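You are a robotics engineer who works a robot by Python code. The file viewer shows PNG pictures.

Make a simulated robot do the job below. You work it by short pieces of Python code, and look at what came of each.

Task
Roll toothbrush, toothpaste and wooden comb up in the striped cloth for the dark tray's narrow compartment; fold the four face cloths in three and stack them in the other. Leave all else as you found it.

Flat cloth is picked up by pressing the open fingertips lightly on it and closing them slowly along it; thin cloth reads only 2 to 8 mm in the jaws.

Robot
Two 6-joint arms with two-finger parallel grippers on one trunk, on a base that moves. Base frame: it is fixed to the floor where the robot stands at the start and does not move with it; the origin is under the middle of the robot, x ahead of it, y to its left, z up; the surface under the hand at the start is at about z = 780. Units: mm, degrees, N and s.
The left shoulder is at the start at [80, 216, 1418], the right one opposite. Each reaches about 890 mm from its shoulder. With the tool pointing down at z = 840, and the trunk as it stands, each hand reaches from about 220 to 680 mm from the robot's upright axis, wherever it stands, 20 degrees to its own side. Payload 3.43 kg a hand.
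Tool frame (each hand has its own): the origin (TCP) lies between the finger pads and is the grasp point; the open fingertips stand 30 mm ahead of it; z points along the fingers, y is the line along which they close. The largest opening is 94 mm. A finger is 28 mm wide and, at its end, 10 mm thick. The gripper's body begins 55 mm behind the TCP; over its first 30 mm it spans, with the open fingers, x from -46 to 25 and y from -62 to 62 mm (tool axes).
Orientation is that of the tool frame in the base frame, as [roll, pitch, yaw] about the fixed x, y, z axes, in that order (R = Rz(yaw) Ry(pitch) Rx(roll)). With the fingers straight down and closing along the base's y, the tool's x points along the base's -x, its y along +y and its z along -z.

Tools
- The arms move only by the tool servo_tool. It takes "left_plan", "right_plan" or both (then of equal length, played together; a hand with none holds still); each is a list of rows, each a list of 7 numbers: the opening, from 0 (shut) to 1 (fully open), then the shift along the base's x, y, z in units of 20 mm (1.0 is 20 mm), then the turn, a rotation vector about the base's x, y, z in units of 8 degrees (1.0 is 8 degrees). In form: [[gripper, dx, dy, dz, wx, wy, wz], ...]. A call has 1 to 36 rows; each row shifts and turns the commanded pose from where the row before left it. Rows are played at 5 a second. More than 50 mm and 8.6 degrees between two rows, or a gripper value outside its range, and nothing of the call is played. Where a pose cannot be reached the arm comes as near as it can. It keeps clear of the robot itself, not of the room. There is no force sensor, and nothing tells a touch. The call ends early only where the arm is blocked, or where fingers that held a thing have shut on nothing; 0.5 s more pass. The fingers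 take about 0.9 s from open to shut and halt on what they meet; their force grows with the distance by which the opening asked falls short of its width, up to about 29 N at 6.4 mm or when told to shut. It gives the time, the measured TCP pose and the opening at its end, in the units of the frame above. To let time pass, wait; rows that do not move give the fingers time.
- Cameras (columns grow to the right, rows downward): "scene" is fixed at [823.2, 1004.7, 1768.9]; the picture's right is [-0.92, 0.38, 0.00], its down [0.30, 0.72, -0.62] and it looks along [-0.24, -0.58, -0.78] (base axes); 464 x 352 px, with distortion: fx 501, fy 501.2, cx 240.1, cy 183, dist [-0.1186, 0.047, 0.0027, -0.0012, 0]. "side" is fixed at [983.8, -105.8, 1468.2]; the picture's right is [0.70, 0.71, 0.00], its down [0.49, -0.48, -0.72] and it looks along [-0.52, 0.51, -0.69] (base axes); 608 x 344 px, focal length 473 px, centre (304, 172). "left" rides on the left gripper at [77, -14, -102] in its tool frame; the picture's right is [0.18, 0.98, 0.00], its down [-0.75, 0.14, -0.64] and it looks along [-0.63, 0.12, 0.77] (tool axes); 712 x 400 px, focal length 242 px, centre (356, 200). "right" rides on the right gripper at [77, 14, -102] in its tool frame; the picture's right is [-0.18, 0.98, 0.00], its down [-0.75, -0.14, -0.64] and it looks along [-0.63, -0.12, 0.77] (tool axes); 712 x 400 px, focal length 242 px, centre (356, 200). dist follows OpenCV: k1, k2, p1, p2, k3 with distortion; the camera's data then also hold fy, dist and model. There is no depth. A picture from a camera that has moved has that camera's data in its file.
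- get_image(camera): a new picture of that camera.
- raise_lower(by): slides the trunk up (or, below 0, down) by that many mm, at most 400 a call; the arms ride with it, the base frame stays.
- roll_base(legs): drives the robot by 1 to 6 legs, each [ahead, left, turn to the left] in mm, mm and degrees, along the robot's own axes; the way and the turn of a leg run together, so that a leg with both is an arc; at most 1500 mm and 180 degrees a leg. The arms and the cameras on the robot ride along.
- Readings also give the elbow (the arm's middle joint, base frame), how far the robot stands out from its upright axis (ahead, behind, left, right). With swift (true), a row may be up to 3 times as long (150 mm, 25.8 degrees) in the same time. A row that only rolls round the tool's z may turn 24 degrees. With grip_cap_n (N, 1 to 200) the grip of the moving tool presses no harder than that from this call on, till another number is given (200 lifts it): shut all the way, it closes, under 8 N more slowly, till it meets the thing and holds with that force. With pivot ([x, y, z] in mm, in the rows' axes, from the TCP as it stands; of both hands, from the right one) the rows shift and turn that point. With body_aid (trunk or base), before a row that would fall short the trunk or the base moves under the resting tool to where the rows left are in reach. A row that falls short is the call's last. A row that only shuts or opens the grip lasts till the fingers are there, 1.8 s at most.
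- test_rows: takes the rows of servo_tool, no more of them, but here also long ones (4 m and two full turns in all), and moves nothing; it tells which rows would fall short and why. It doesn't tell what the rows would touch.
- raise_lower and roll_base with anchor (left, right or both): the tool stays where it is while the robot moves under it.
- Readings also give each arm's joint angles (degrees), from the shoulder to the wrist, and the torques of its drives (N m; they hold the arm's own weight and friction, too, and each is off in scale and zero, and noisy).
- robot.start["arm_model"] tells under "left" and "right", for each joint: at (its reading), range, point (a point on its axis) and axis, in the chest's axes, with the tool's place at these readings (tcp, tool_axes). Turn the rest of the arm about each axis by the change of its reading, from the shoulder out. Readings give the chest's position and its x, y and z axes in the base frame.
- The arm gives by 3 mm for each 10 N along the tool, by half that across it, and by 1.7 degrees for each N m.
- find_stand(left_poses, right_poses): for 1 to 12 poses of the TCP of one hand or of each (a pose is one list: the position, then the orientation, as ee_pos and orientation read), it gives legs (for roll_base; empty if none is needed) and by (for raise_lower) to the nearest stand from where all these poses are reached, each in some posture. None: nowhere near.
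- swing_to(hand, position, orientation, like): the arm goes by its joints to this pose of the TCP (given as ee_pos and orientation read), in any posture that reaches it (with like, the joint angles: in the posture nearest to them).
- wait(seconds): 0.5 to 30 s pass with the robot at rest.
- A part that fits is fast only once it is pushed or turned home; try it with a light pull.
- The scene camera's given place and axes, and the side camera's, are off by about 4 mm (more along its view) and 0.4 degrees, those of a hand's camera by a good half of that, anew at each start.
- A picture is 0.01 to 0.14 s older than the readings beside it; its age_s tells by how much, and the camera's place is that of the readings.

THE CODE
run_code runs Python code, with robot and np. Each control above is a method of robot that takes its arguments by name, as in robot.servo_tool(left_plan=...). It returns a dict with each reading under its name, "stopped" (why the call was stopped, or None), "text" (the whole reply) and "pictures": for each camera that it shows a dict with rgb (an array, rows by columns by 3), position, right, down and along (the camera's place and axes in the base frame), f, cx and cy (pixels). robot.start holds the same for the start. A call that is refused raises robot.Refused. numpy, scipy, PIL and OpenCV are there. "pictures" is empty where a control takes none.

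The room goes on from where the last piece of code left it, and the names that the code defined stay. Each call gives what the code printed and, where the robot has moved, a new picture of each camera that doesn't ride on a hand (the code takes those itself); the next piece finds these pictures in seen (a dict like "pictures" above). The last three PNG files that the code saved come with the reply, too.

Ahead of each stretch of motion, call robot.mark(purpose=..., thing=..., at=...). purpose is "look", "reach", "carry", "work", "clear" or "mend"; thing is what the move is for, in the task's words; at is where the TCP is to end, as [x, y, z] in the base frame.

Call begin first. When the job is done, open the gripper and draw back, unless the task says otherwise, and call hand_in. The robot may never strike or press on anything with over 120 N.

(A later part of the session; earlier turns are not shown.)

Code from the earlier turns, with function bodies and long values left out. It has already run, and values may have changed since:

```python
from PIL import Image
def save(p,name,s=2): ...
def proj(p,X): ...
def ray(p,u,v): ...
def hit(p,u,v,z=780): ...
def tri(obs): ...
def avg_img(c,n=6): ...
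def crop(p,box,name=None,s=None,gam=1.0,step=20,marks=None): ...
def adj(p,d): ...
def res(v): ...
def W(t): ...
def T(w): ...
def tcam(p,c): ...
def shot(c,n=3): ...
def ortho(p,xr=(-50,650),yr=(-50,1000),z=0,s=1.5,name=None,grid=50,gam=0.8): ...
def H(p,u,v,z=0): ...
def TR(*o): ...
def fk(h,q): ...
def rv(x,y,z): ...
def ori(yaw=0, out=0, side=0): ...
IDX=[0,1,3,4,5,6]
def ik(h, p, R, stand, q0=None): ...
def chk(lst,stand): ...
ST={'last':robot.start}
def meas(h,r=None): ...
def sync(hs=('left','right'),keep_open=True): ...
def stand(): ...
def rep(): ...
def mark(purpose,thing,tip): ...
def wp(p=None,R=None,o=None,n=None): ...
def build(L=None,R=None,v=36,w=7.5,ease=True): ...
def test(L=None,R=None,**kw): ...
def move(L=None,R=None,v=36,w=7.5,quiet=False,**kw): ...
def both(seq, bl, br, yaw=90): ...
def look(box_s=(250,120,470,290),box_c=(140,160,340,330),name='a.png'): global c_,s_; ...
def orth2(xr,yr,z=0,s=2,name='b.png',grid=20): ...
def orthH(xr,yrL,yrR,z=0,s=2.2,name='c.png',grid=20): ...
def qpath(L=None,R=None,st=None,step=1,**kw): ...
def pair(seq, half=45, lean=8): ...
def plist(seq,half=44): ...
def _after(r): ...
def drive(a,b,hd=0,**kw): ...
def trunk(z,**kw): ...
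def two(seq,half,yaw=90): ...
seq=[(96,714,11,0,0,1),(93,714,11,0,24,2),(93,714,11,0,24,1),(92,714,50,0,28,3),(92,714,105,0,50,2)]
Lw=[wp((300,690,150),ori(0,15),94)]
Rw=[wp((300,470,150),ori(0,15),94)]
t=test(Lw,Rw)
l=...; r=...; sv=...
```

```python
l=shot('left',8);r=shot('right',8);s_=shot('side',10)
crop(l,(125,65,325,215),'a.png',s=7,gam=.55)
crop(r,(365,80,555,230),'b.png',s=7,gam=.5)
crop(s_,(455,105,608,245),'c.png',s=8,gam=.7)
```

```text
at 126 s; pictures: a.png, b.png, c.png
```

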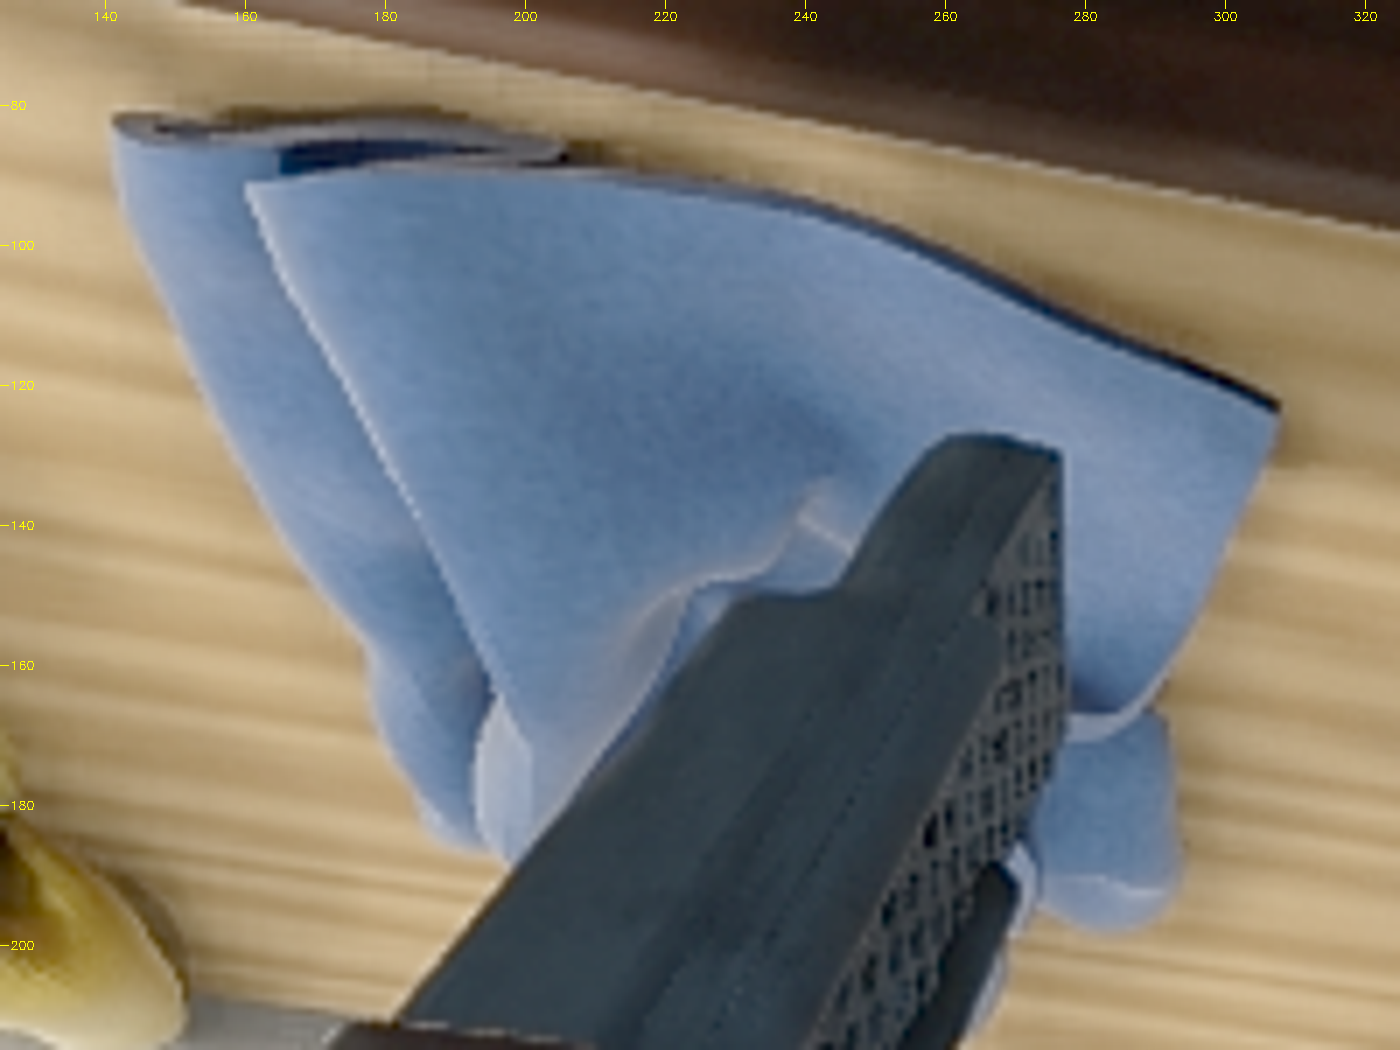

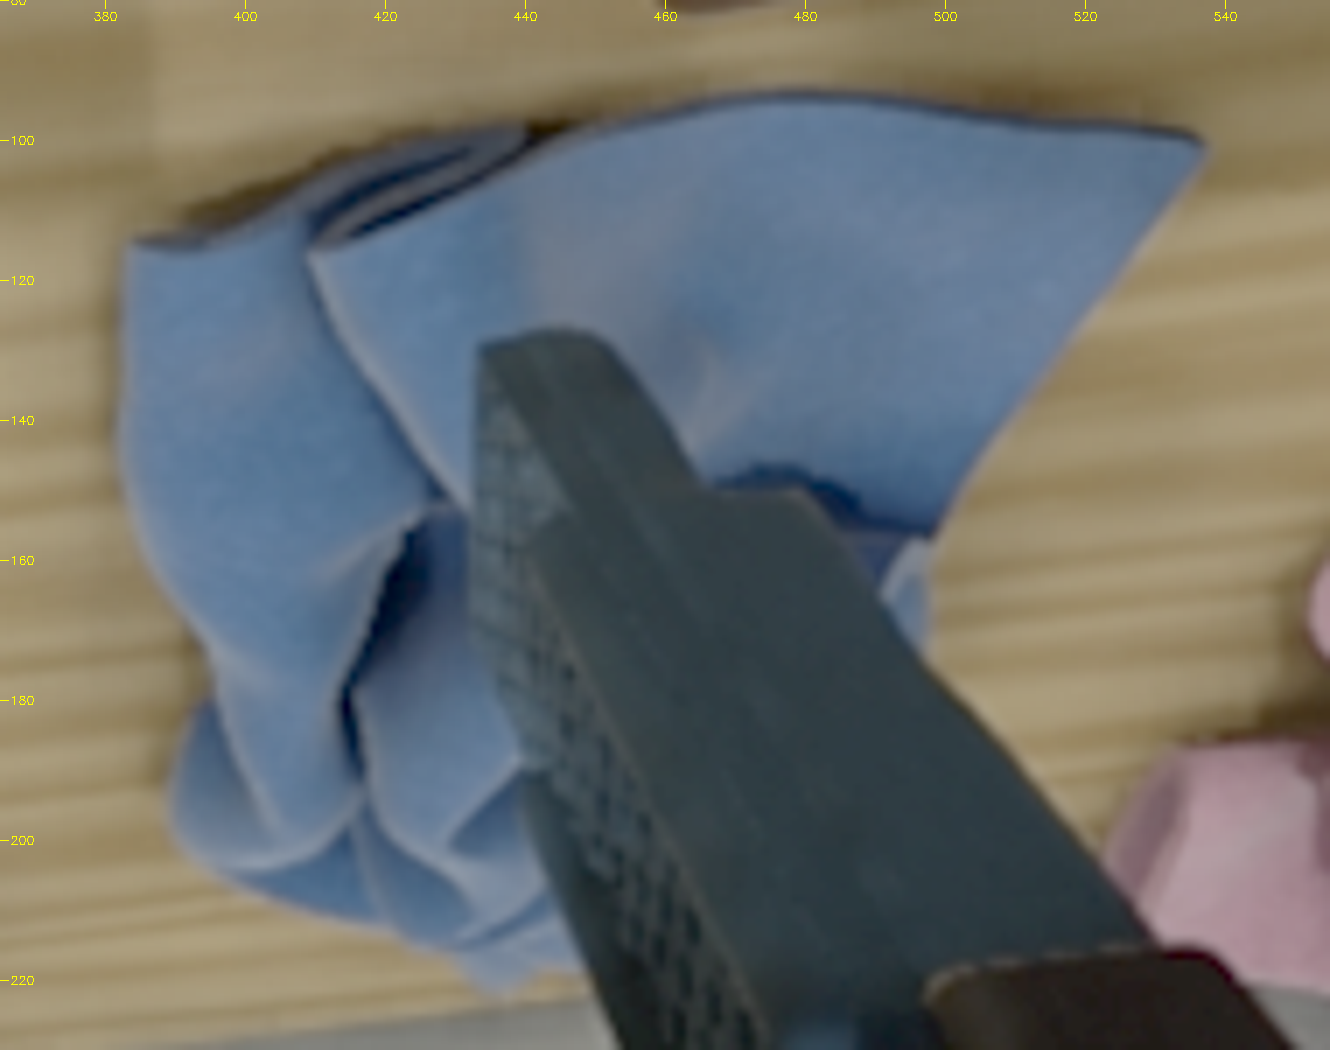

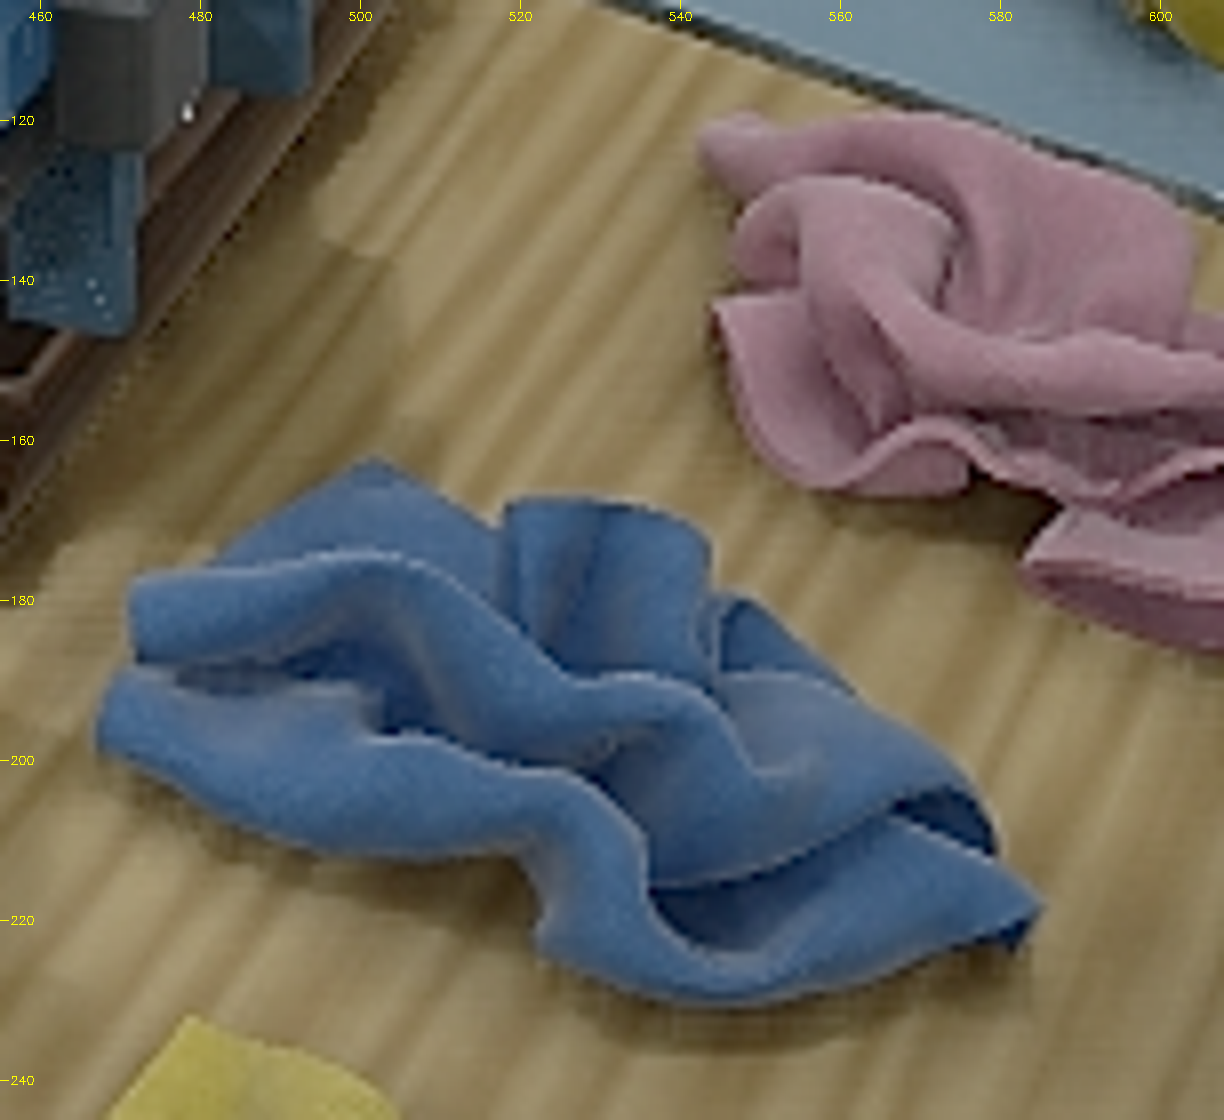

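```python
print('C1',TR((l,307.8,123),(r,537,100.3),(s_,501.8,162.3)))
print('fold top',TR((l,160,91),(r,409,116)),'fold low',TR((l,141,82.5),(r,383.5,114.5)))
Image.fromarray(np.hstack([ortho(l,(300,480),(470,690),4,3.5,grid=20,gam=.6),ortho(r,(300,480),(470,690),4,3.5,grid=20,gam=.5)])).save('a.png')
```

```text
C1 (array([359.9, 644.6,   4.4]), array([0.5, 0.7, 0.3]))
fold top (array([339.2, 518. ,  22. ]), array([0., 0.])) fold low (array([341.7, 495.4,  10.7]), array([0.6, 0.6]))
at 126 s; pictures: a.png
```

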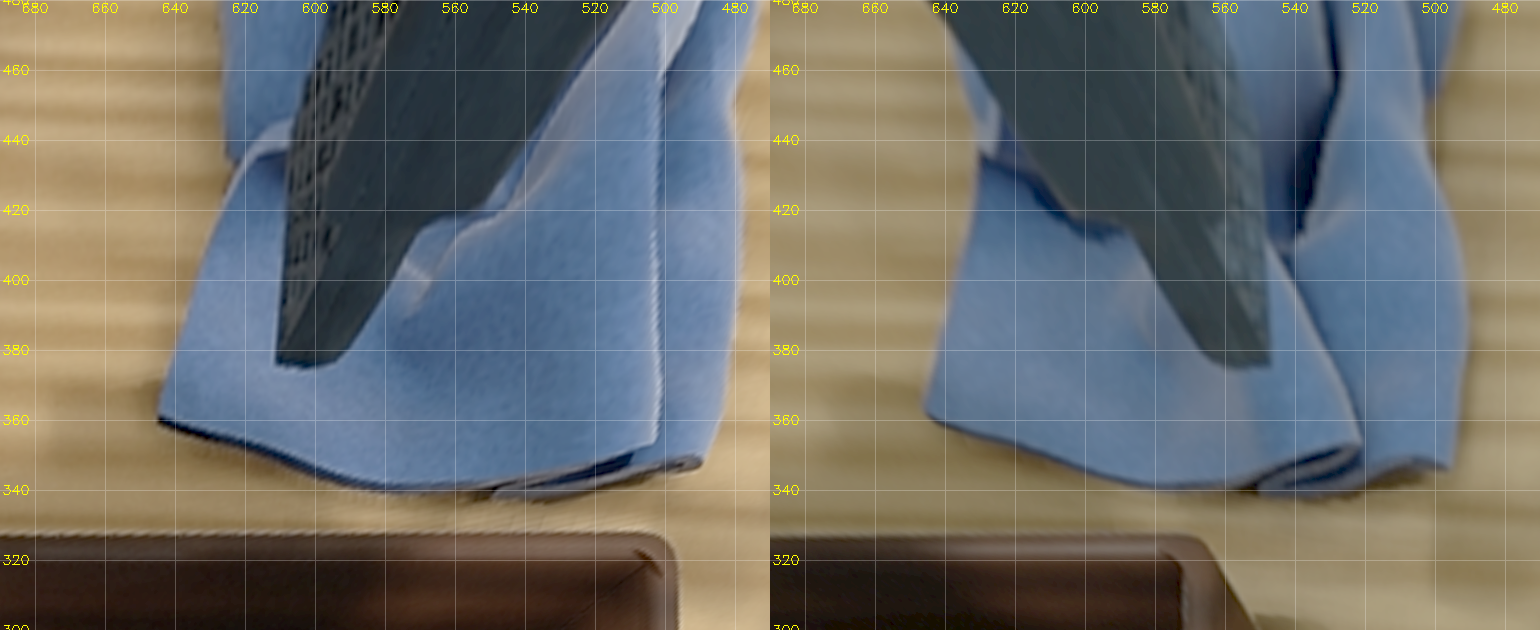

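```python
def pinch_pose(corner,edir,ndir,camdir,along=19,op=36,gap=3,tilt=3,z=0.,out=0):
    e=np.array([*edir,0.]);e/=np.linalg.norm(e); n=np.array([-e[1],e[0],0.]); 
    if n[:2]@np.array(ndir)<0:n=-n
    yaw=np.degrees(np.arctan2(-n[0],n[1])); sg=1
    if ori(yaw)[:2,0]@np.array(camdir)<0: yaw+=180; sg=-1
    yaw=(yaw+180)%360-180
    R=ori(yaw)@rv(-sg*tilt,0,0)
    E=np.array([*corner[:2],z])+along*e
    return dict(p0=E+(op/2-gap)*n,p1=E+(op-gap-5)*n,R=R,op=op,yaw=yaw)
g=pinch_pose((360,644.6),(-.33,-.95),(1,0),(0,1))
print(g)
Lw=[wp((362,630,75),g['R'],g['op']),wp(g['p0']+[0,0,18]),wp(g['p0'],n=3)]
Rw=[wp((200,270,110),ori(60,15),40)]
qpath(Lw,Rw);t=test(Lw,Rw)
if 'every row' in t:
    mark('reach','blue face cloth',g['p0'])
    move(Lw,Rw)
    l=shot('left');sv(l,'a.png')
```

```text
{'p0': array([367.93489925, 621.72998964,   0.        ]), 'p1': array([380.21510046, 617.46423553,   0.        ]), 'R': array([[ 0.32813493,  0.94333628,  0.04943816],
       [ 0.94463086, -0.32768523, -0.01717326],
       [ 0.        ,  0.05233596, -0.99862953]]), 'op': 36, 'yaw': np.float64(-109.15561244543967)}
left maxerr 0.0 at 14 qmin [ -10    9   55    0  -99 -100] qmax [ -4  29 103   3 -81  -3]
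right maxerr 0.0 at 7 qmin [-23  -7 100  -6 -99 -63] qmax [  3  11 122   1 -97  17]
rows 20
every row is in reach
left tip [368.1 621.4   1.5] d [ 0.2 -0.3  1.5] drot [-0.2 -0.2 -0. ] open 35.9 q [-10  29  55   1 -81 -99]
right tip [199.3 269.9 109.1] d [-0.7 -0.1 -0.9] drot [ 0.1 -0.2  0.1] open 39.8 q [  4  -8 122   1 -99 -63]
t 129.9 stopped None stand [-2.3550e+02  5.0340e+02 -1.0000e-01  1.3851e+03]
at 130 s; pictures: scene, side, a.png
```

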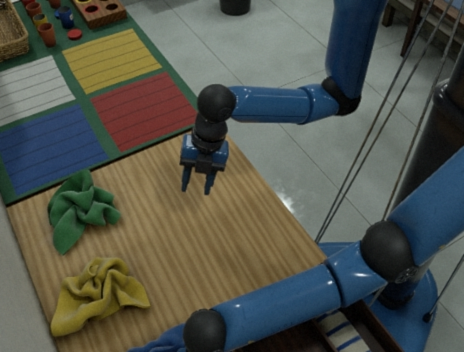

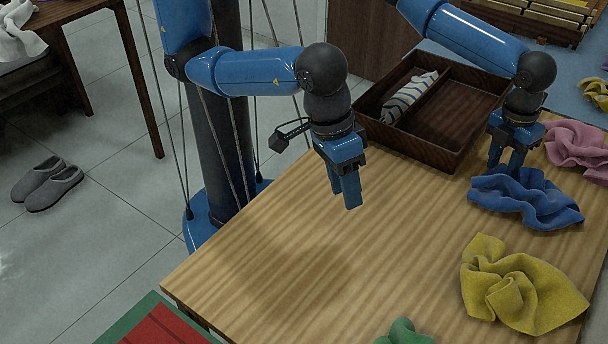

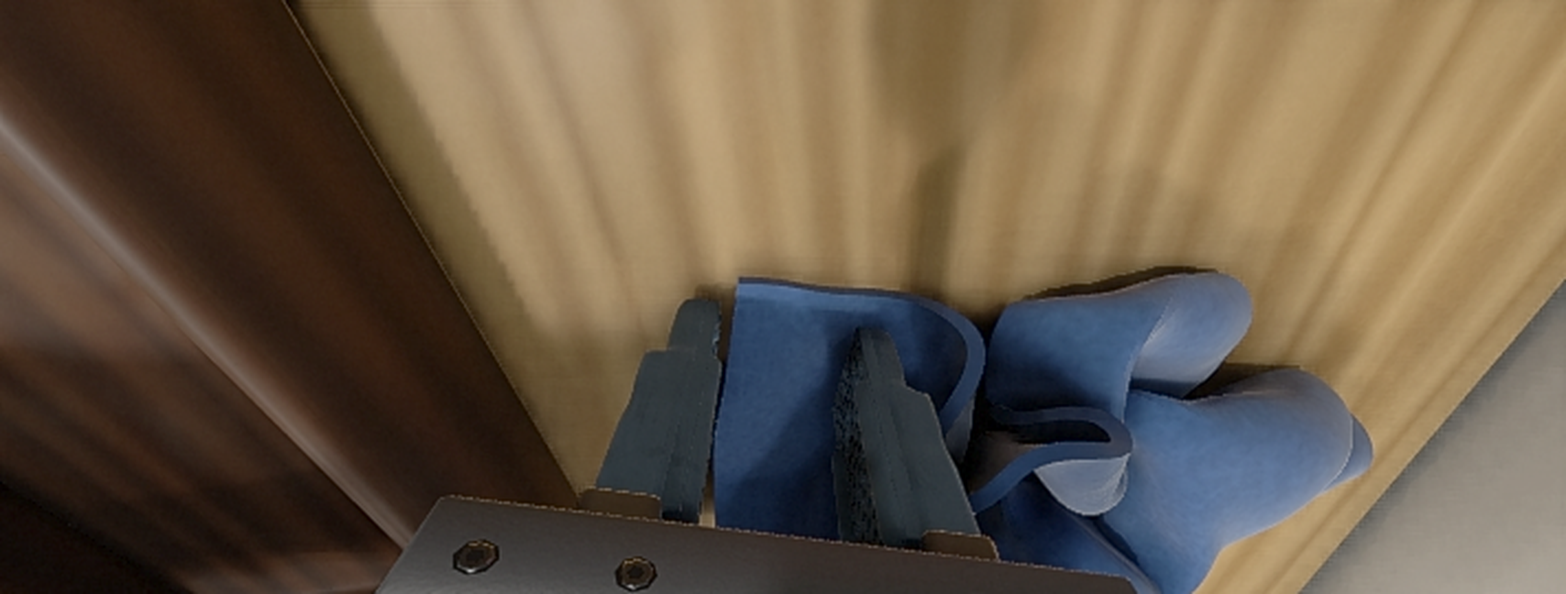

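```python
move([wp(g['p1']+[0,0,0.3],o=0,n=6),wp(n=2)])
l=shot('left');sv(l,'a.png')
for out in (45,60,75):
  for p in [(200,430,390),(230,470,390)]:
    R=ori(-90,out); chk([('hang%d'%out,'left',np.array(p)-30*R[:,2],R)],stand())
```

```text
left tip [380.6 617.1   2.2] d [ 0.4 -0.3  1.9] drot [ 0.1 -0.3 -0. ] open 4.7 q [-11  32  50   0 -79 -99]
right tip [199.1 270.1 109.2] d [-0.9  0.1 -0.8] drot [ 0.1 -0.2  0.1] open 39.8 q [  4  -8 122   1 -99 -63]
t 132.1 stopped None stand [-2.3570e+02  5.0350e+02 -1.0000e-01  1.3851e+03]
stand (np.float64(-235.74783480334779), np.float64(503.49300728563594), -0.10000000000000142, 1385.1)
  hang45         left  err   8.8 [ -57   21  132  -42 -115  -65] elbow [-65 580 281]
stand (np.float64(-235.74783480334779), np.float64(503.49300728563594), -0.10000000000000142, 1385.1)
  hang45         left  err   5.3 [ -49   21  134  -37 -115  -69] elbow [-49 597 279]
stand (np.float64(-235.74783480334779), np.float64(503.49300728563594), -0.10000000000000142, 1385.1)
  hang60         left  err   0.0 [ -62   14  133  -51 -101  -60] elbow [-99 611 262]
stand (np.float64(-235.74783480334779), np.float64(503.49300728563594), -0.10000000000000142, 1385.1)
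  hang60         left  err   0.0 [-54  12 136 -45 -99 -64] elbow [-91 631 257]
stand (np.float64(-235.74783480334779), np.float64(503.49300728563594), -0.10000000000000142, 1385.1)
  hang75         left  err   0.0 [-66   5 131 -62 -85 -51] elbow [-127  655  247]
stand (np.float64(-235.74783480334779), np.float64(503.49300728563594), -0.10000000000000142, 1385.1)
  hang75         left  err   0.0 [-57   2 135 -56 -80 -54] elbow [-128  676  244]
at 132 s; pictures: scene, side, a.png
```

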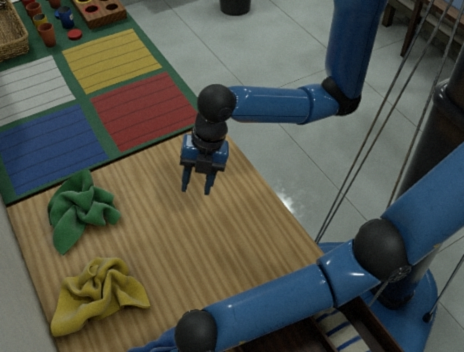

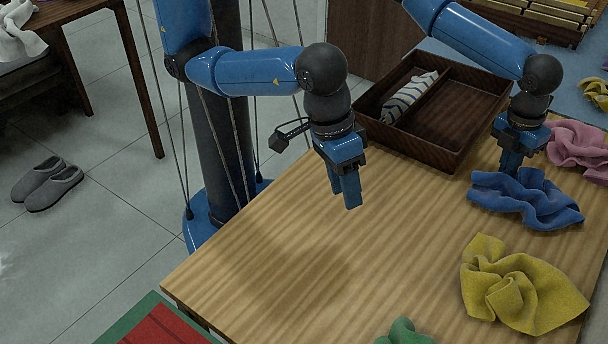

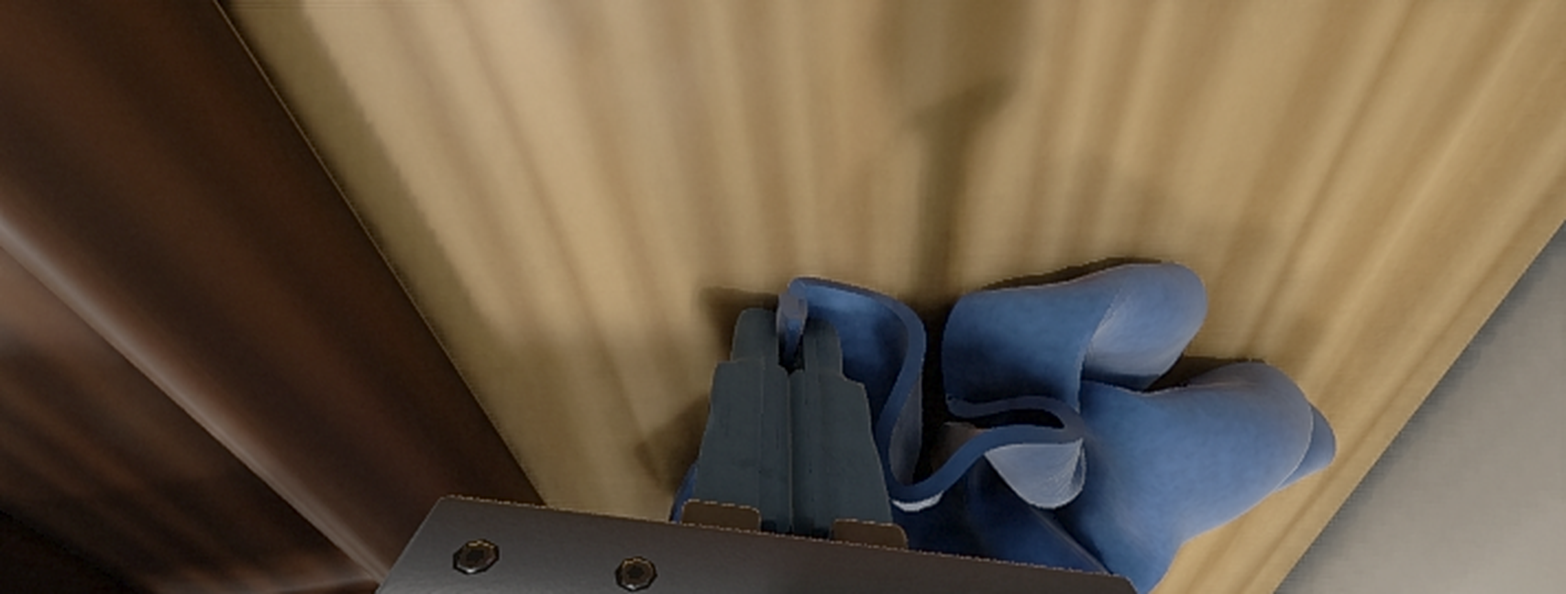

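```python
Lw=[wp((382,612,60),ori(-105,8)),wp((390,570,230),ori(-95,38)),wp((350,490,365),ori(-90,55)),wp((230,430,390),ori(-90,60))]
qpath(Lw);t=test(Lw)
if 'every row' in t:
    mark('carry','blue face cloth',(230,430,390))
    move(Lw)
    look((300,0,608,270),(100,20,400,340))
    l=shot('left');r=shot('right');sv(l,'b.png');sv(r,'c.png',box=(0,0,712,400))
```

```text
left maxerr 0.0 at 6 qmin [-58  15  60 -48 -99 -96] qmax [-11  29 130  -1 -84 -61]
rows 16
left hand would fall short: row 16 (row 16: the arm would meet the robot's body; short by 7.0 mm and 0.0 degrees; no clear posture reaches the last pose from here; it does with the base -71.0 mm ahead and 71.0 to the left; it does with the tool turned by [-2.0, 15.0, 0.0] degrees about the base axes; with body_aid the robot looks for a place from which the rows are in reach)
at 132 s; pictures: scene, side
```

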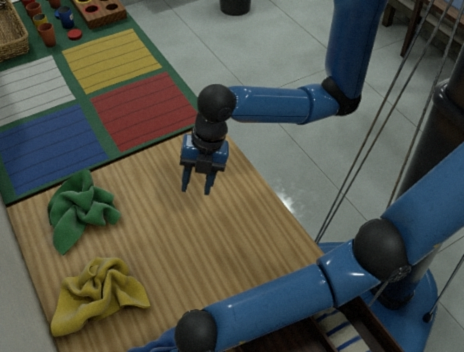

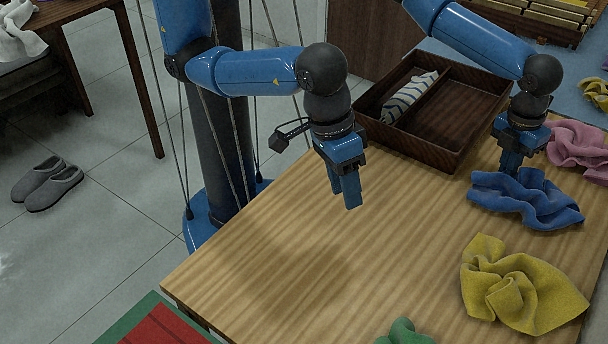

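```python
def oaz(yaw,out,az): return rv(0,0,az)@ori(yaw,out)
Lw=[wp((382,612,60),oaz(-90,8,-18)),wp((390,570,230),oaz(-90,38,-20)),wp((350,490,365),oaz(-90,55,-24)),wp((255,440,385),oaz(-90,58,-25))]
qpath(Lw);t=test(Lw)
if 'every row' in t:
    mark('carry','blue face cloth',(255,440,385))
    move(Lw)
    look((300,0,608,270),(100,20,400,340))
    l=shot('left');r=shot('right');sv(l,'b.png');sv(r,'c.png',box=(0,0,712,400))
```

```text
left maxerr 0.0 at 13 qmin [-40  11  60 -13 -92 -98] qmax [-10  29 138   4 -84 -82]
rows 16
every row is in reach
left tip [255.  440.8 383.8] d [-0.   0.8 -1.2] drot [0.  0.3 0.1] open 4.7 q [-40  11 138 -13 -92 -82]
right tip [200.  270.2 108.8] d [ 0.   0.2 -1.2] drot [ 0.1 -0.1  0.1] open 39.8 q [  4  -8 122   1 -99 -63]
t 135.9 stopped None stand [-2.342e+02  5.036e+02 -1.000e-01  1.385e+03]
at 139 s; pictures: scene, side, b.png, c.png
```

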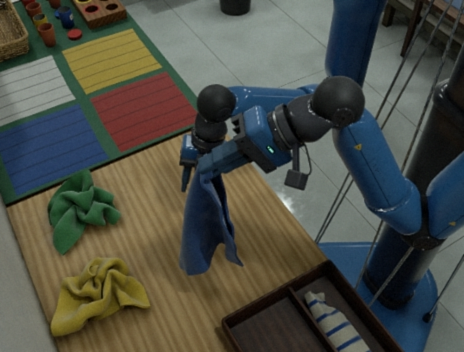

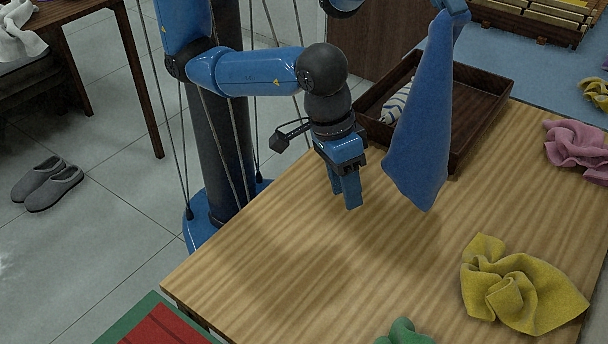

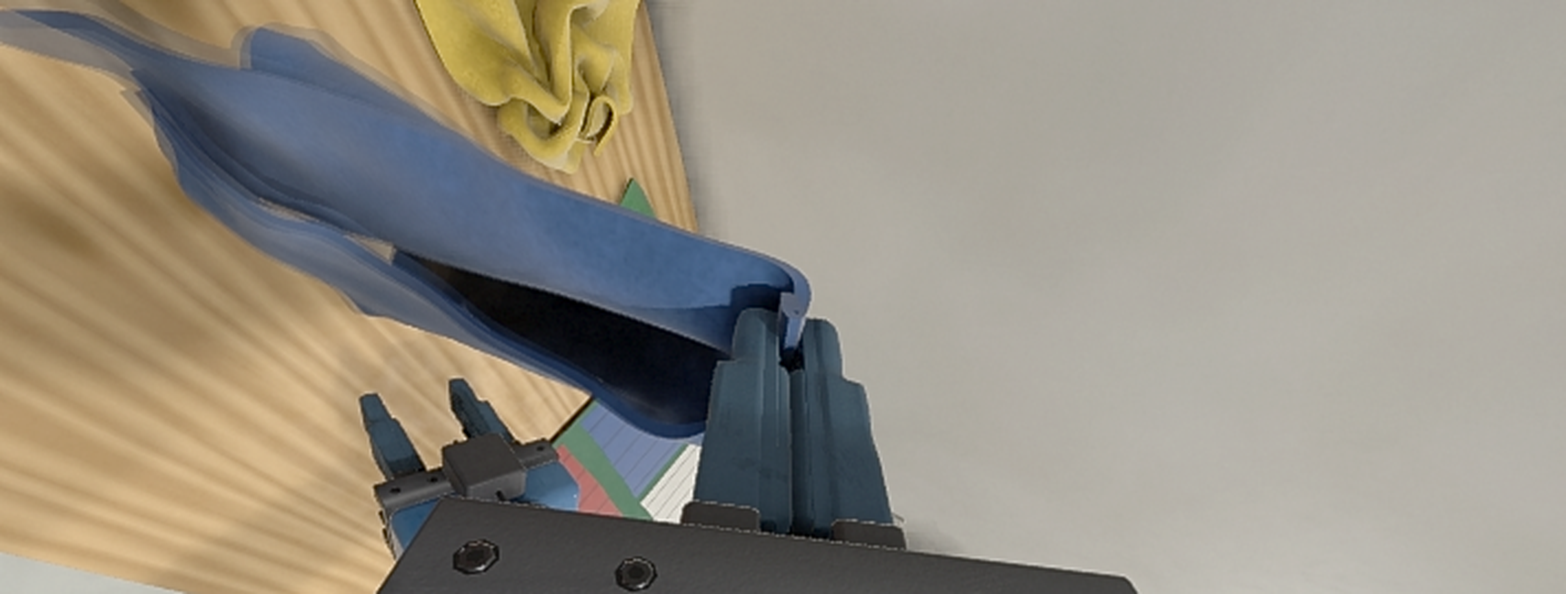

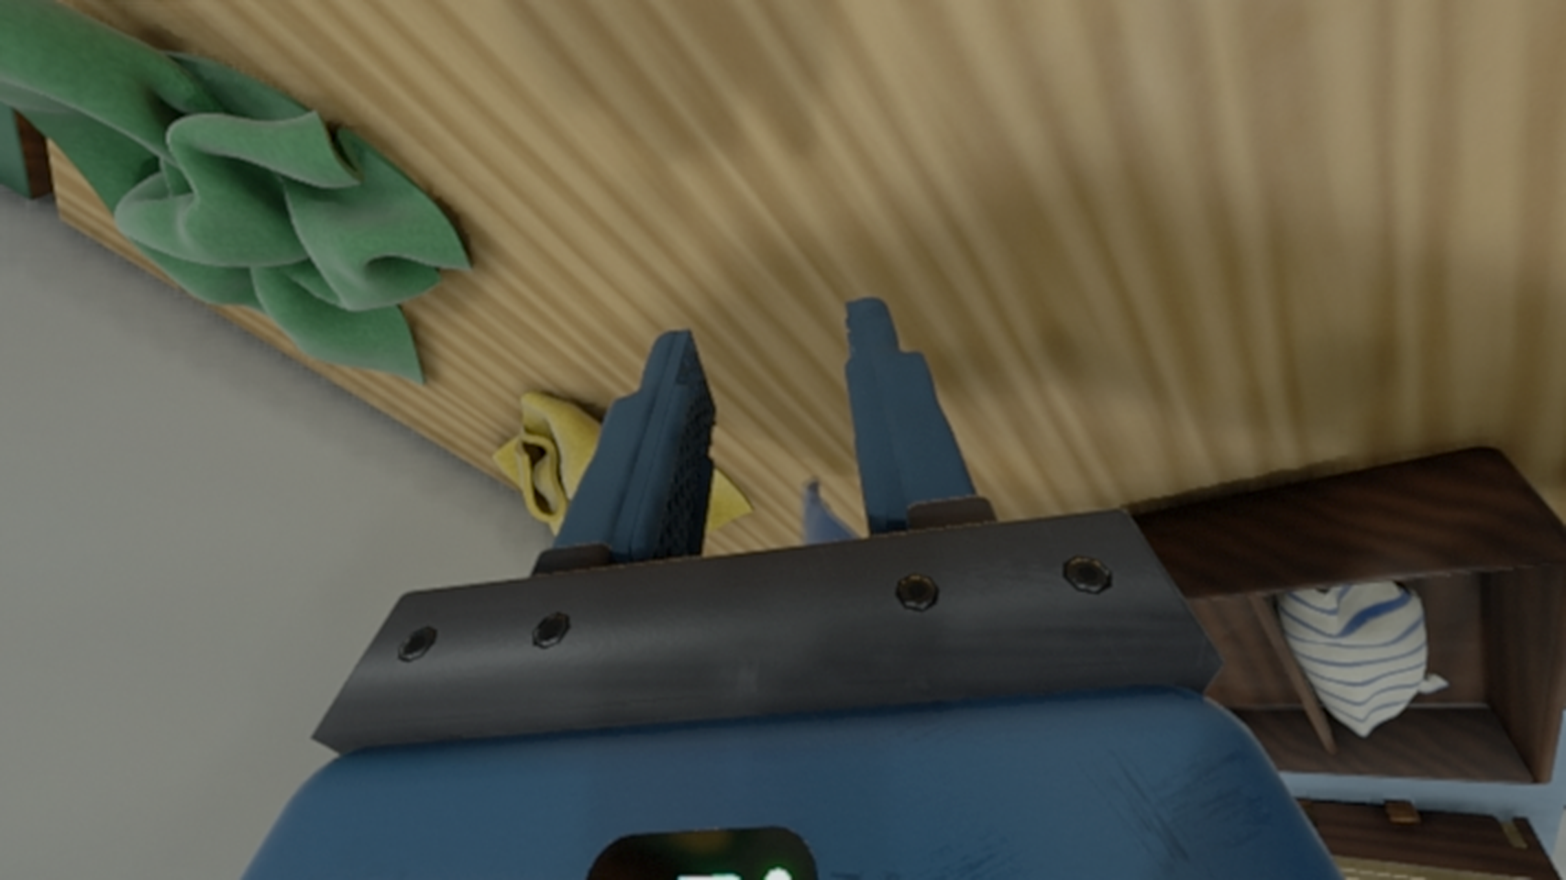

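```python
import time
time.sleep(2)
s_=shot('side',5);c_=shot('scene',5);l=shot('left');r=shot('right')
i1=crop(s_,(340,0,500,230),s=5,gam=.7);i2=crop(c_,(150,110,310,310),s=5,gam=.55)
def hcat(ims,name):
    h=max(i.shape[0] for i in ims); Image.fromarray(np.hstack([np.pad(i,((0,h-i.shape[0]),(0,0),(0,0))) for i in ims])).save(name)
hcat([i1,i2],'a.png')
crop(l,(0,0,400,240),'b.png',s=4,gam=.6)
```

```text
at 144 s; pictures: a.png, b.png
```

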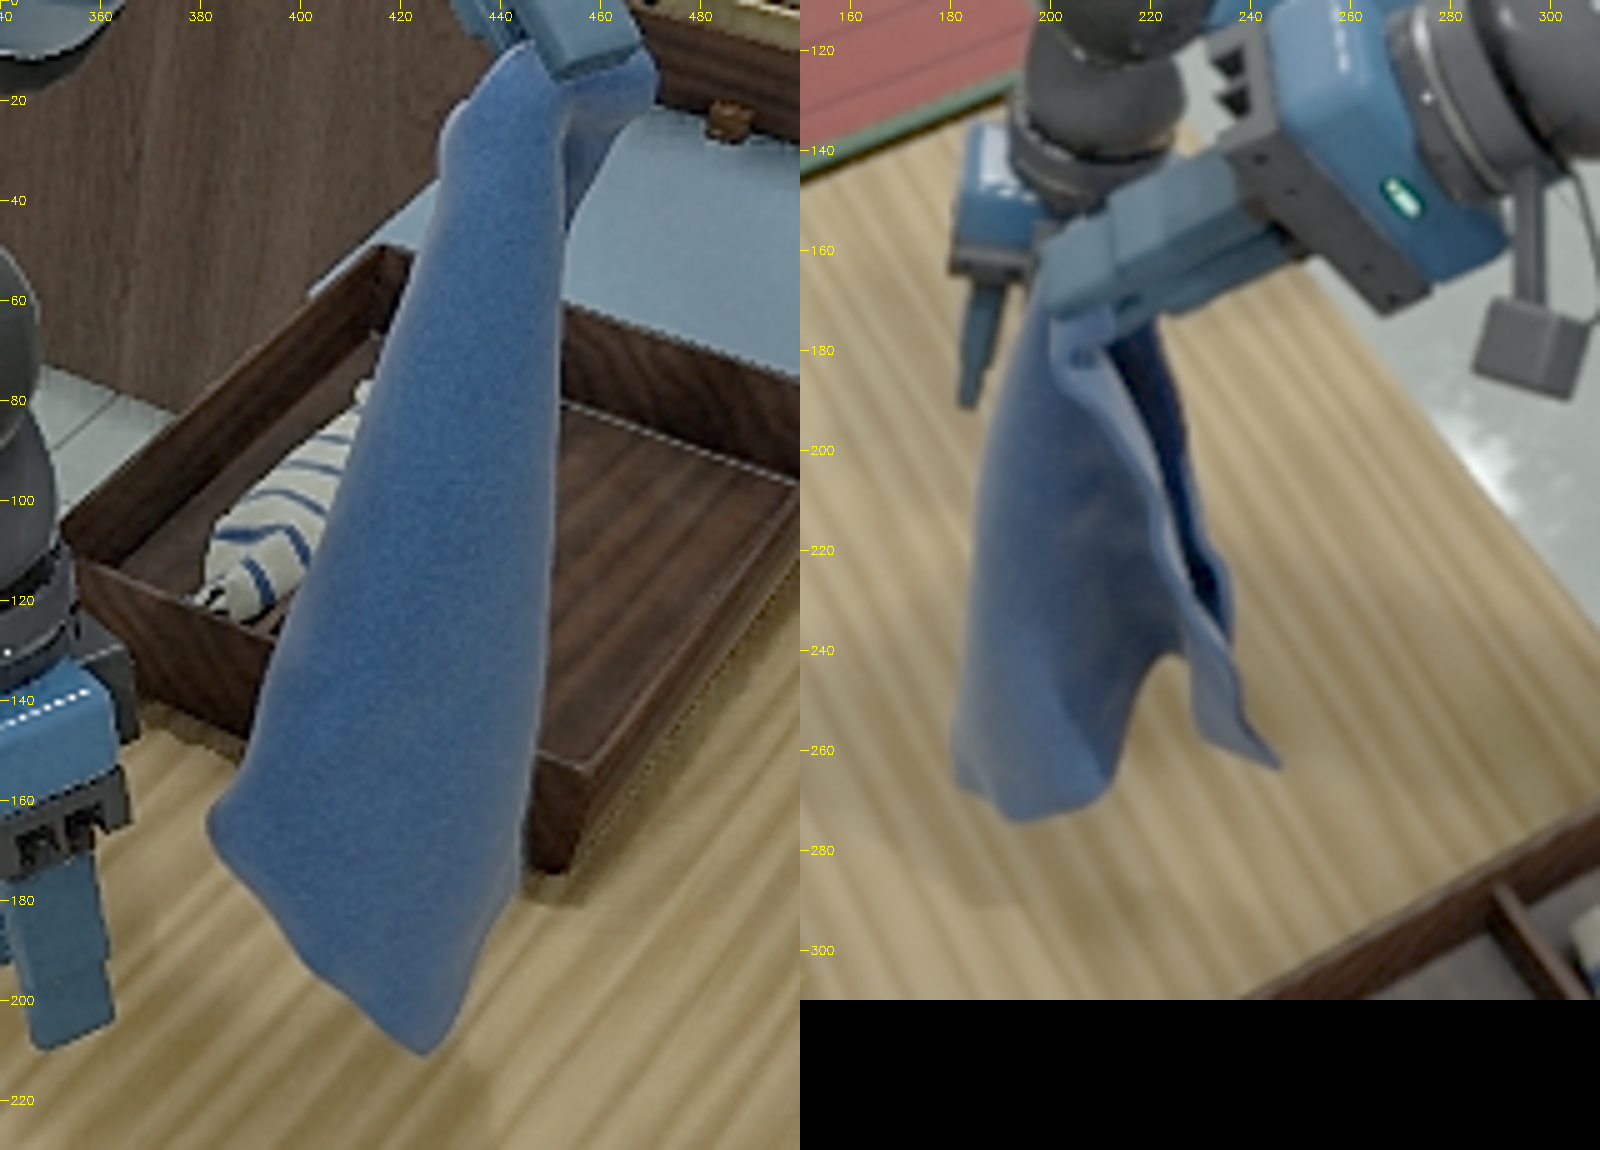

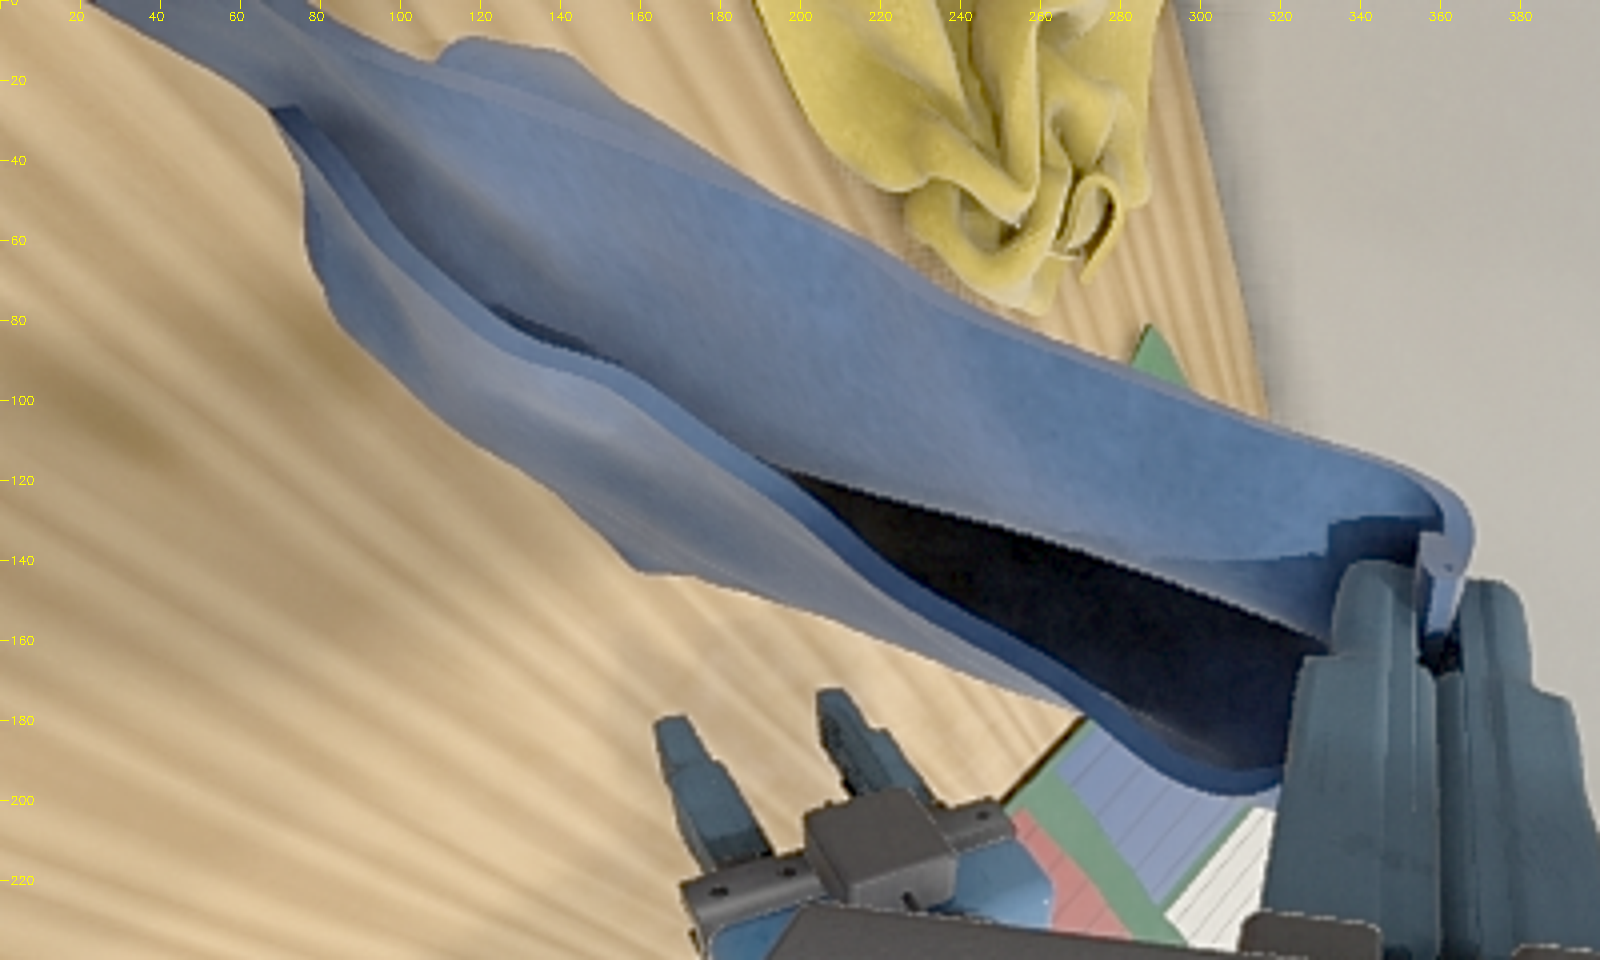

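```python
crop(r,(300,170,450,280),'b.png',s=7,gam=.6)
print(l['position'])
for z in (90,110,130,150,170):
    X=hit(l,68,27,z); print(z,np.round(X),np.round(proj(c_,X)),np.round(proj(s_,X)))
print('C3',TR((s_,425.3,211),(r,369.5,218)))
for z in (90,110,130,150):
    X=hit(c_,246,264,z); print('C4',z,np.round(X),np.round(proj(l,X)),np.round(proj(s_,X)))
print('fold',TR((s_,381,164),(l,160,142)))
```

```text
[177.89614153 560.97137608 442.92664071]
90 [232. 460.  90.] [226. 267.] [416. 155.]
110 [229. 466. 110.] [228. 263.] [417. 144.]
130 [226. 472. 130.] [231. 259.] [419. 134.]
150 [223. 478. 150.] [233. 256.] [421. 124.]
170 [220. 483. 170.] [236. 252.] [423. 113.]
C3 (array([298.5, 385.4,  40.3]), array([0.4, 0.4]))
C4 90 [193. 477.  90.] [-5. 27.] [402. 142.]
C4 110 [199. 486. 110.] [-3. 15.] [408. 133.]
C4 130 [205. 496. 130.] [-1.  2.] [415. 124.]
C4 150 [212. 506. 150.] [  1. -14.] [422. 114.]
fold (array([209.1, 356.4, 129.8]), array([0.5, 0.5]))
at 144 s; pictures: b.png
```

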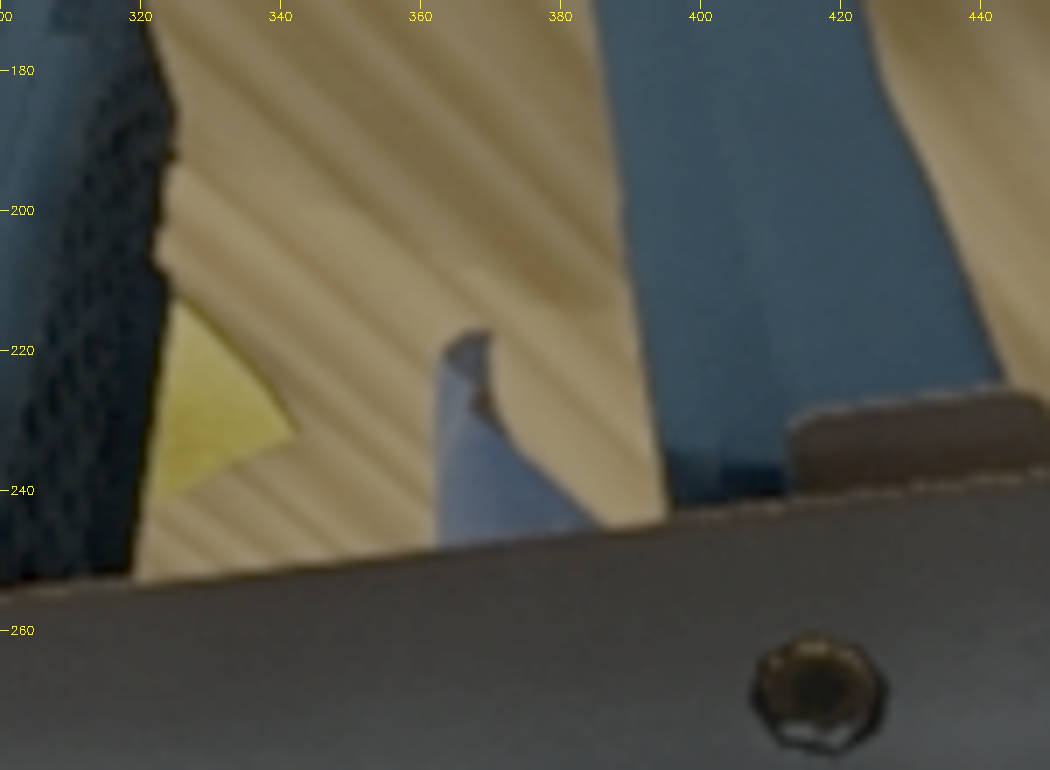

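```python
def otop(out,az,roll=0):  # camera on top, pads upright
    return rv(0,0,az)@rv(0,-out,0)@ori(180)@rv(0,0,roll)
print(np.round(otop(60,0),2)); print(np.round(oaz(-90,60,0)@rv(0,0,90),2))
for p,az,out in [((270,690,440),30,60),((290,640,440),25,60),((280,720,440),35,65)]:
    R=otop(out,az); q,e,el=ik('left',np.array(p)-30*R[:,2],R,stand(),ST['last']['left_joint angles']); print(p,az,round(e,1),np.round(q[IDX]),np.round(el))
    R=oaz(-90,out,az)@rv(0,0,-90); q,e,el=ik('left',np.array(p)-30*R[:,2],R,stand(),ST['last']['left_joint angles']); print('   cam down',round(e,1),np.round(q[IDX]),np.round(el))
```

```text
[[ 0.5  -0.    0.87]
 [-0.   -1.    0.  ]
 [ 0.87 -0.   -0.5 ]]
[[ 0.5   0.    0.87]
 [ 0.   -1.    0.  ]
 [ 0.87  0.   -0.5 ]]
(270, 690, 440) 30 0.0 [ -28.   17.  144.  -51. -109. -163.] [-29. 653. 269.]
   cam down 0.0 [ -28.   17.  144.  -51. -109.   17.] [-29. 653. 269.]
(290, 640, 440) 25 0.0 [ -32.   20.  139.  -50. -107. -161.] [-22. 635. 276.]
   cam down 0.0 [ -32.   20.  139.  -50. -107.   19.] [-22. 635. 276.]
(280, 720, 440) 35 0.0 [ -25.   14.  142.  -53. -102. -159.] [-40. 666. 263.]
   cam down 0.0 [ -25.   14.  142.  -53. -102.   21.] [-40. 666. 263.]
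at 144 s; pictures: none, as the robot has not moved
```

```python
Lw=[wp((275,480,435),oaz(-90,59,-12)@rv(0,0,30)),wp((290,640,440),otop(60,22))]
Rw=[wp((190,300,170),oaz(60,45,20)@rv(0,0,-20)),wp((150,500,200),otop(80,38,180))]
qpath(Lw,Rw);t=test(Lw,Rw)
```

```text
left maxerr 0.0 at 14 qmin [ -41   13  138  -46 -110 -163] qmax [-31  22 140 -15 -94 -86]
right maxerr 0.0 at 3 qmin [ -30  -35  123    2  -96 -113] qmax [ 16 -10 135  55 -12 -44]
rows 18
every row is in reach
at 144 s; pictures: scene, side
```

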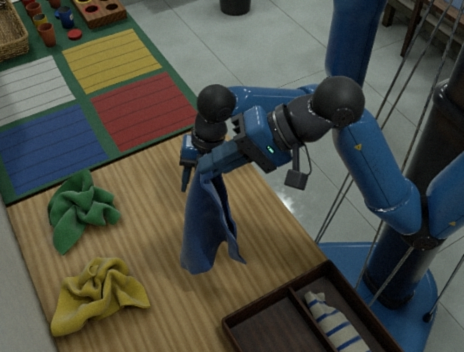

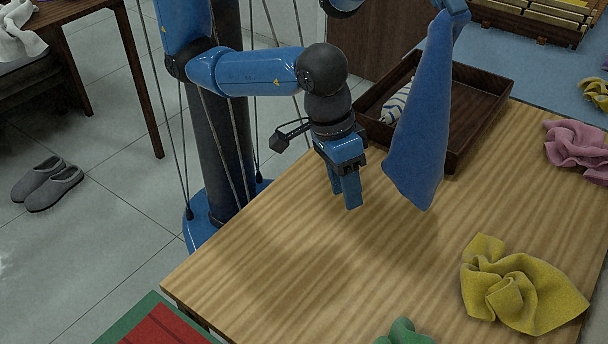

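```python
Rw=[wp((190,300,170),oaz(60,42,18)@rv(0,0,-20)),wp((150,490,200),otop(72,38,180))]
mark('reach','blue face cloth',(220,600,200))
move(Lw,Rw)
time.sleep(3)
s_=shot('side',3);c_=shot('scene',3);l=shot('left',2);r=shot('right',2)
hcat([crop(s_,(400,0,608,200),s=4,gam=.7),crop(c_,(150,150,370,352),s=4,gam=.55)],'a.png')
sv(r,'b.png',box=(0,0,712,400),s=2,gam=.6);sv(l,'c.png',box=(0,0,712,400),s=2,gam=.6)
```

```text
left tip [291.8 640.5 439.1] d [ 1.8  0.5 -0.9] drot [ 0.  -0.1 -0.1] open 4.7 q [ -31   19  140  -46 -106 -163]
right tip [149.6 489.6 198.8] d [-0.4 -0.4 -1.2] drot [-0.1  0.1 -0.1] open 39.8 q [-27 -35 129  26 -25 -27]
t 148.2 stopped None stand [-2.347e+02  5.036e+02 -1.000e-01  1.385e+03]
at 153 s; pictures: scene, side, a.png, b.png, c.png
```

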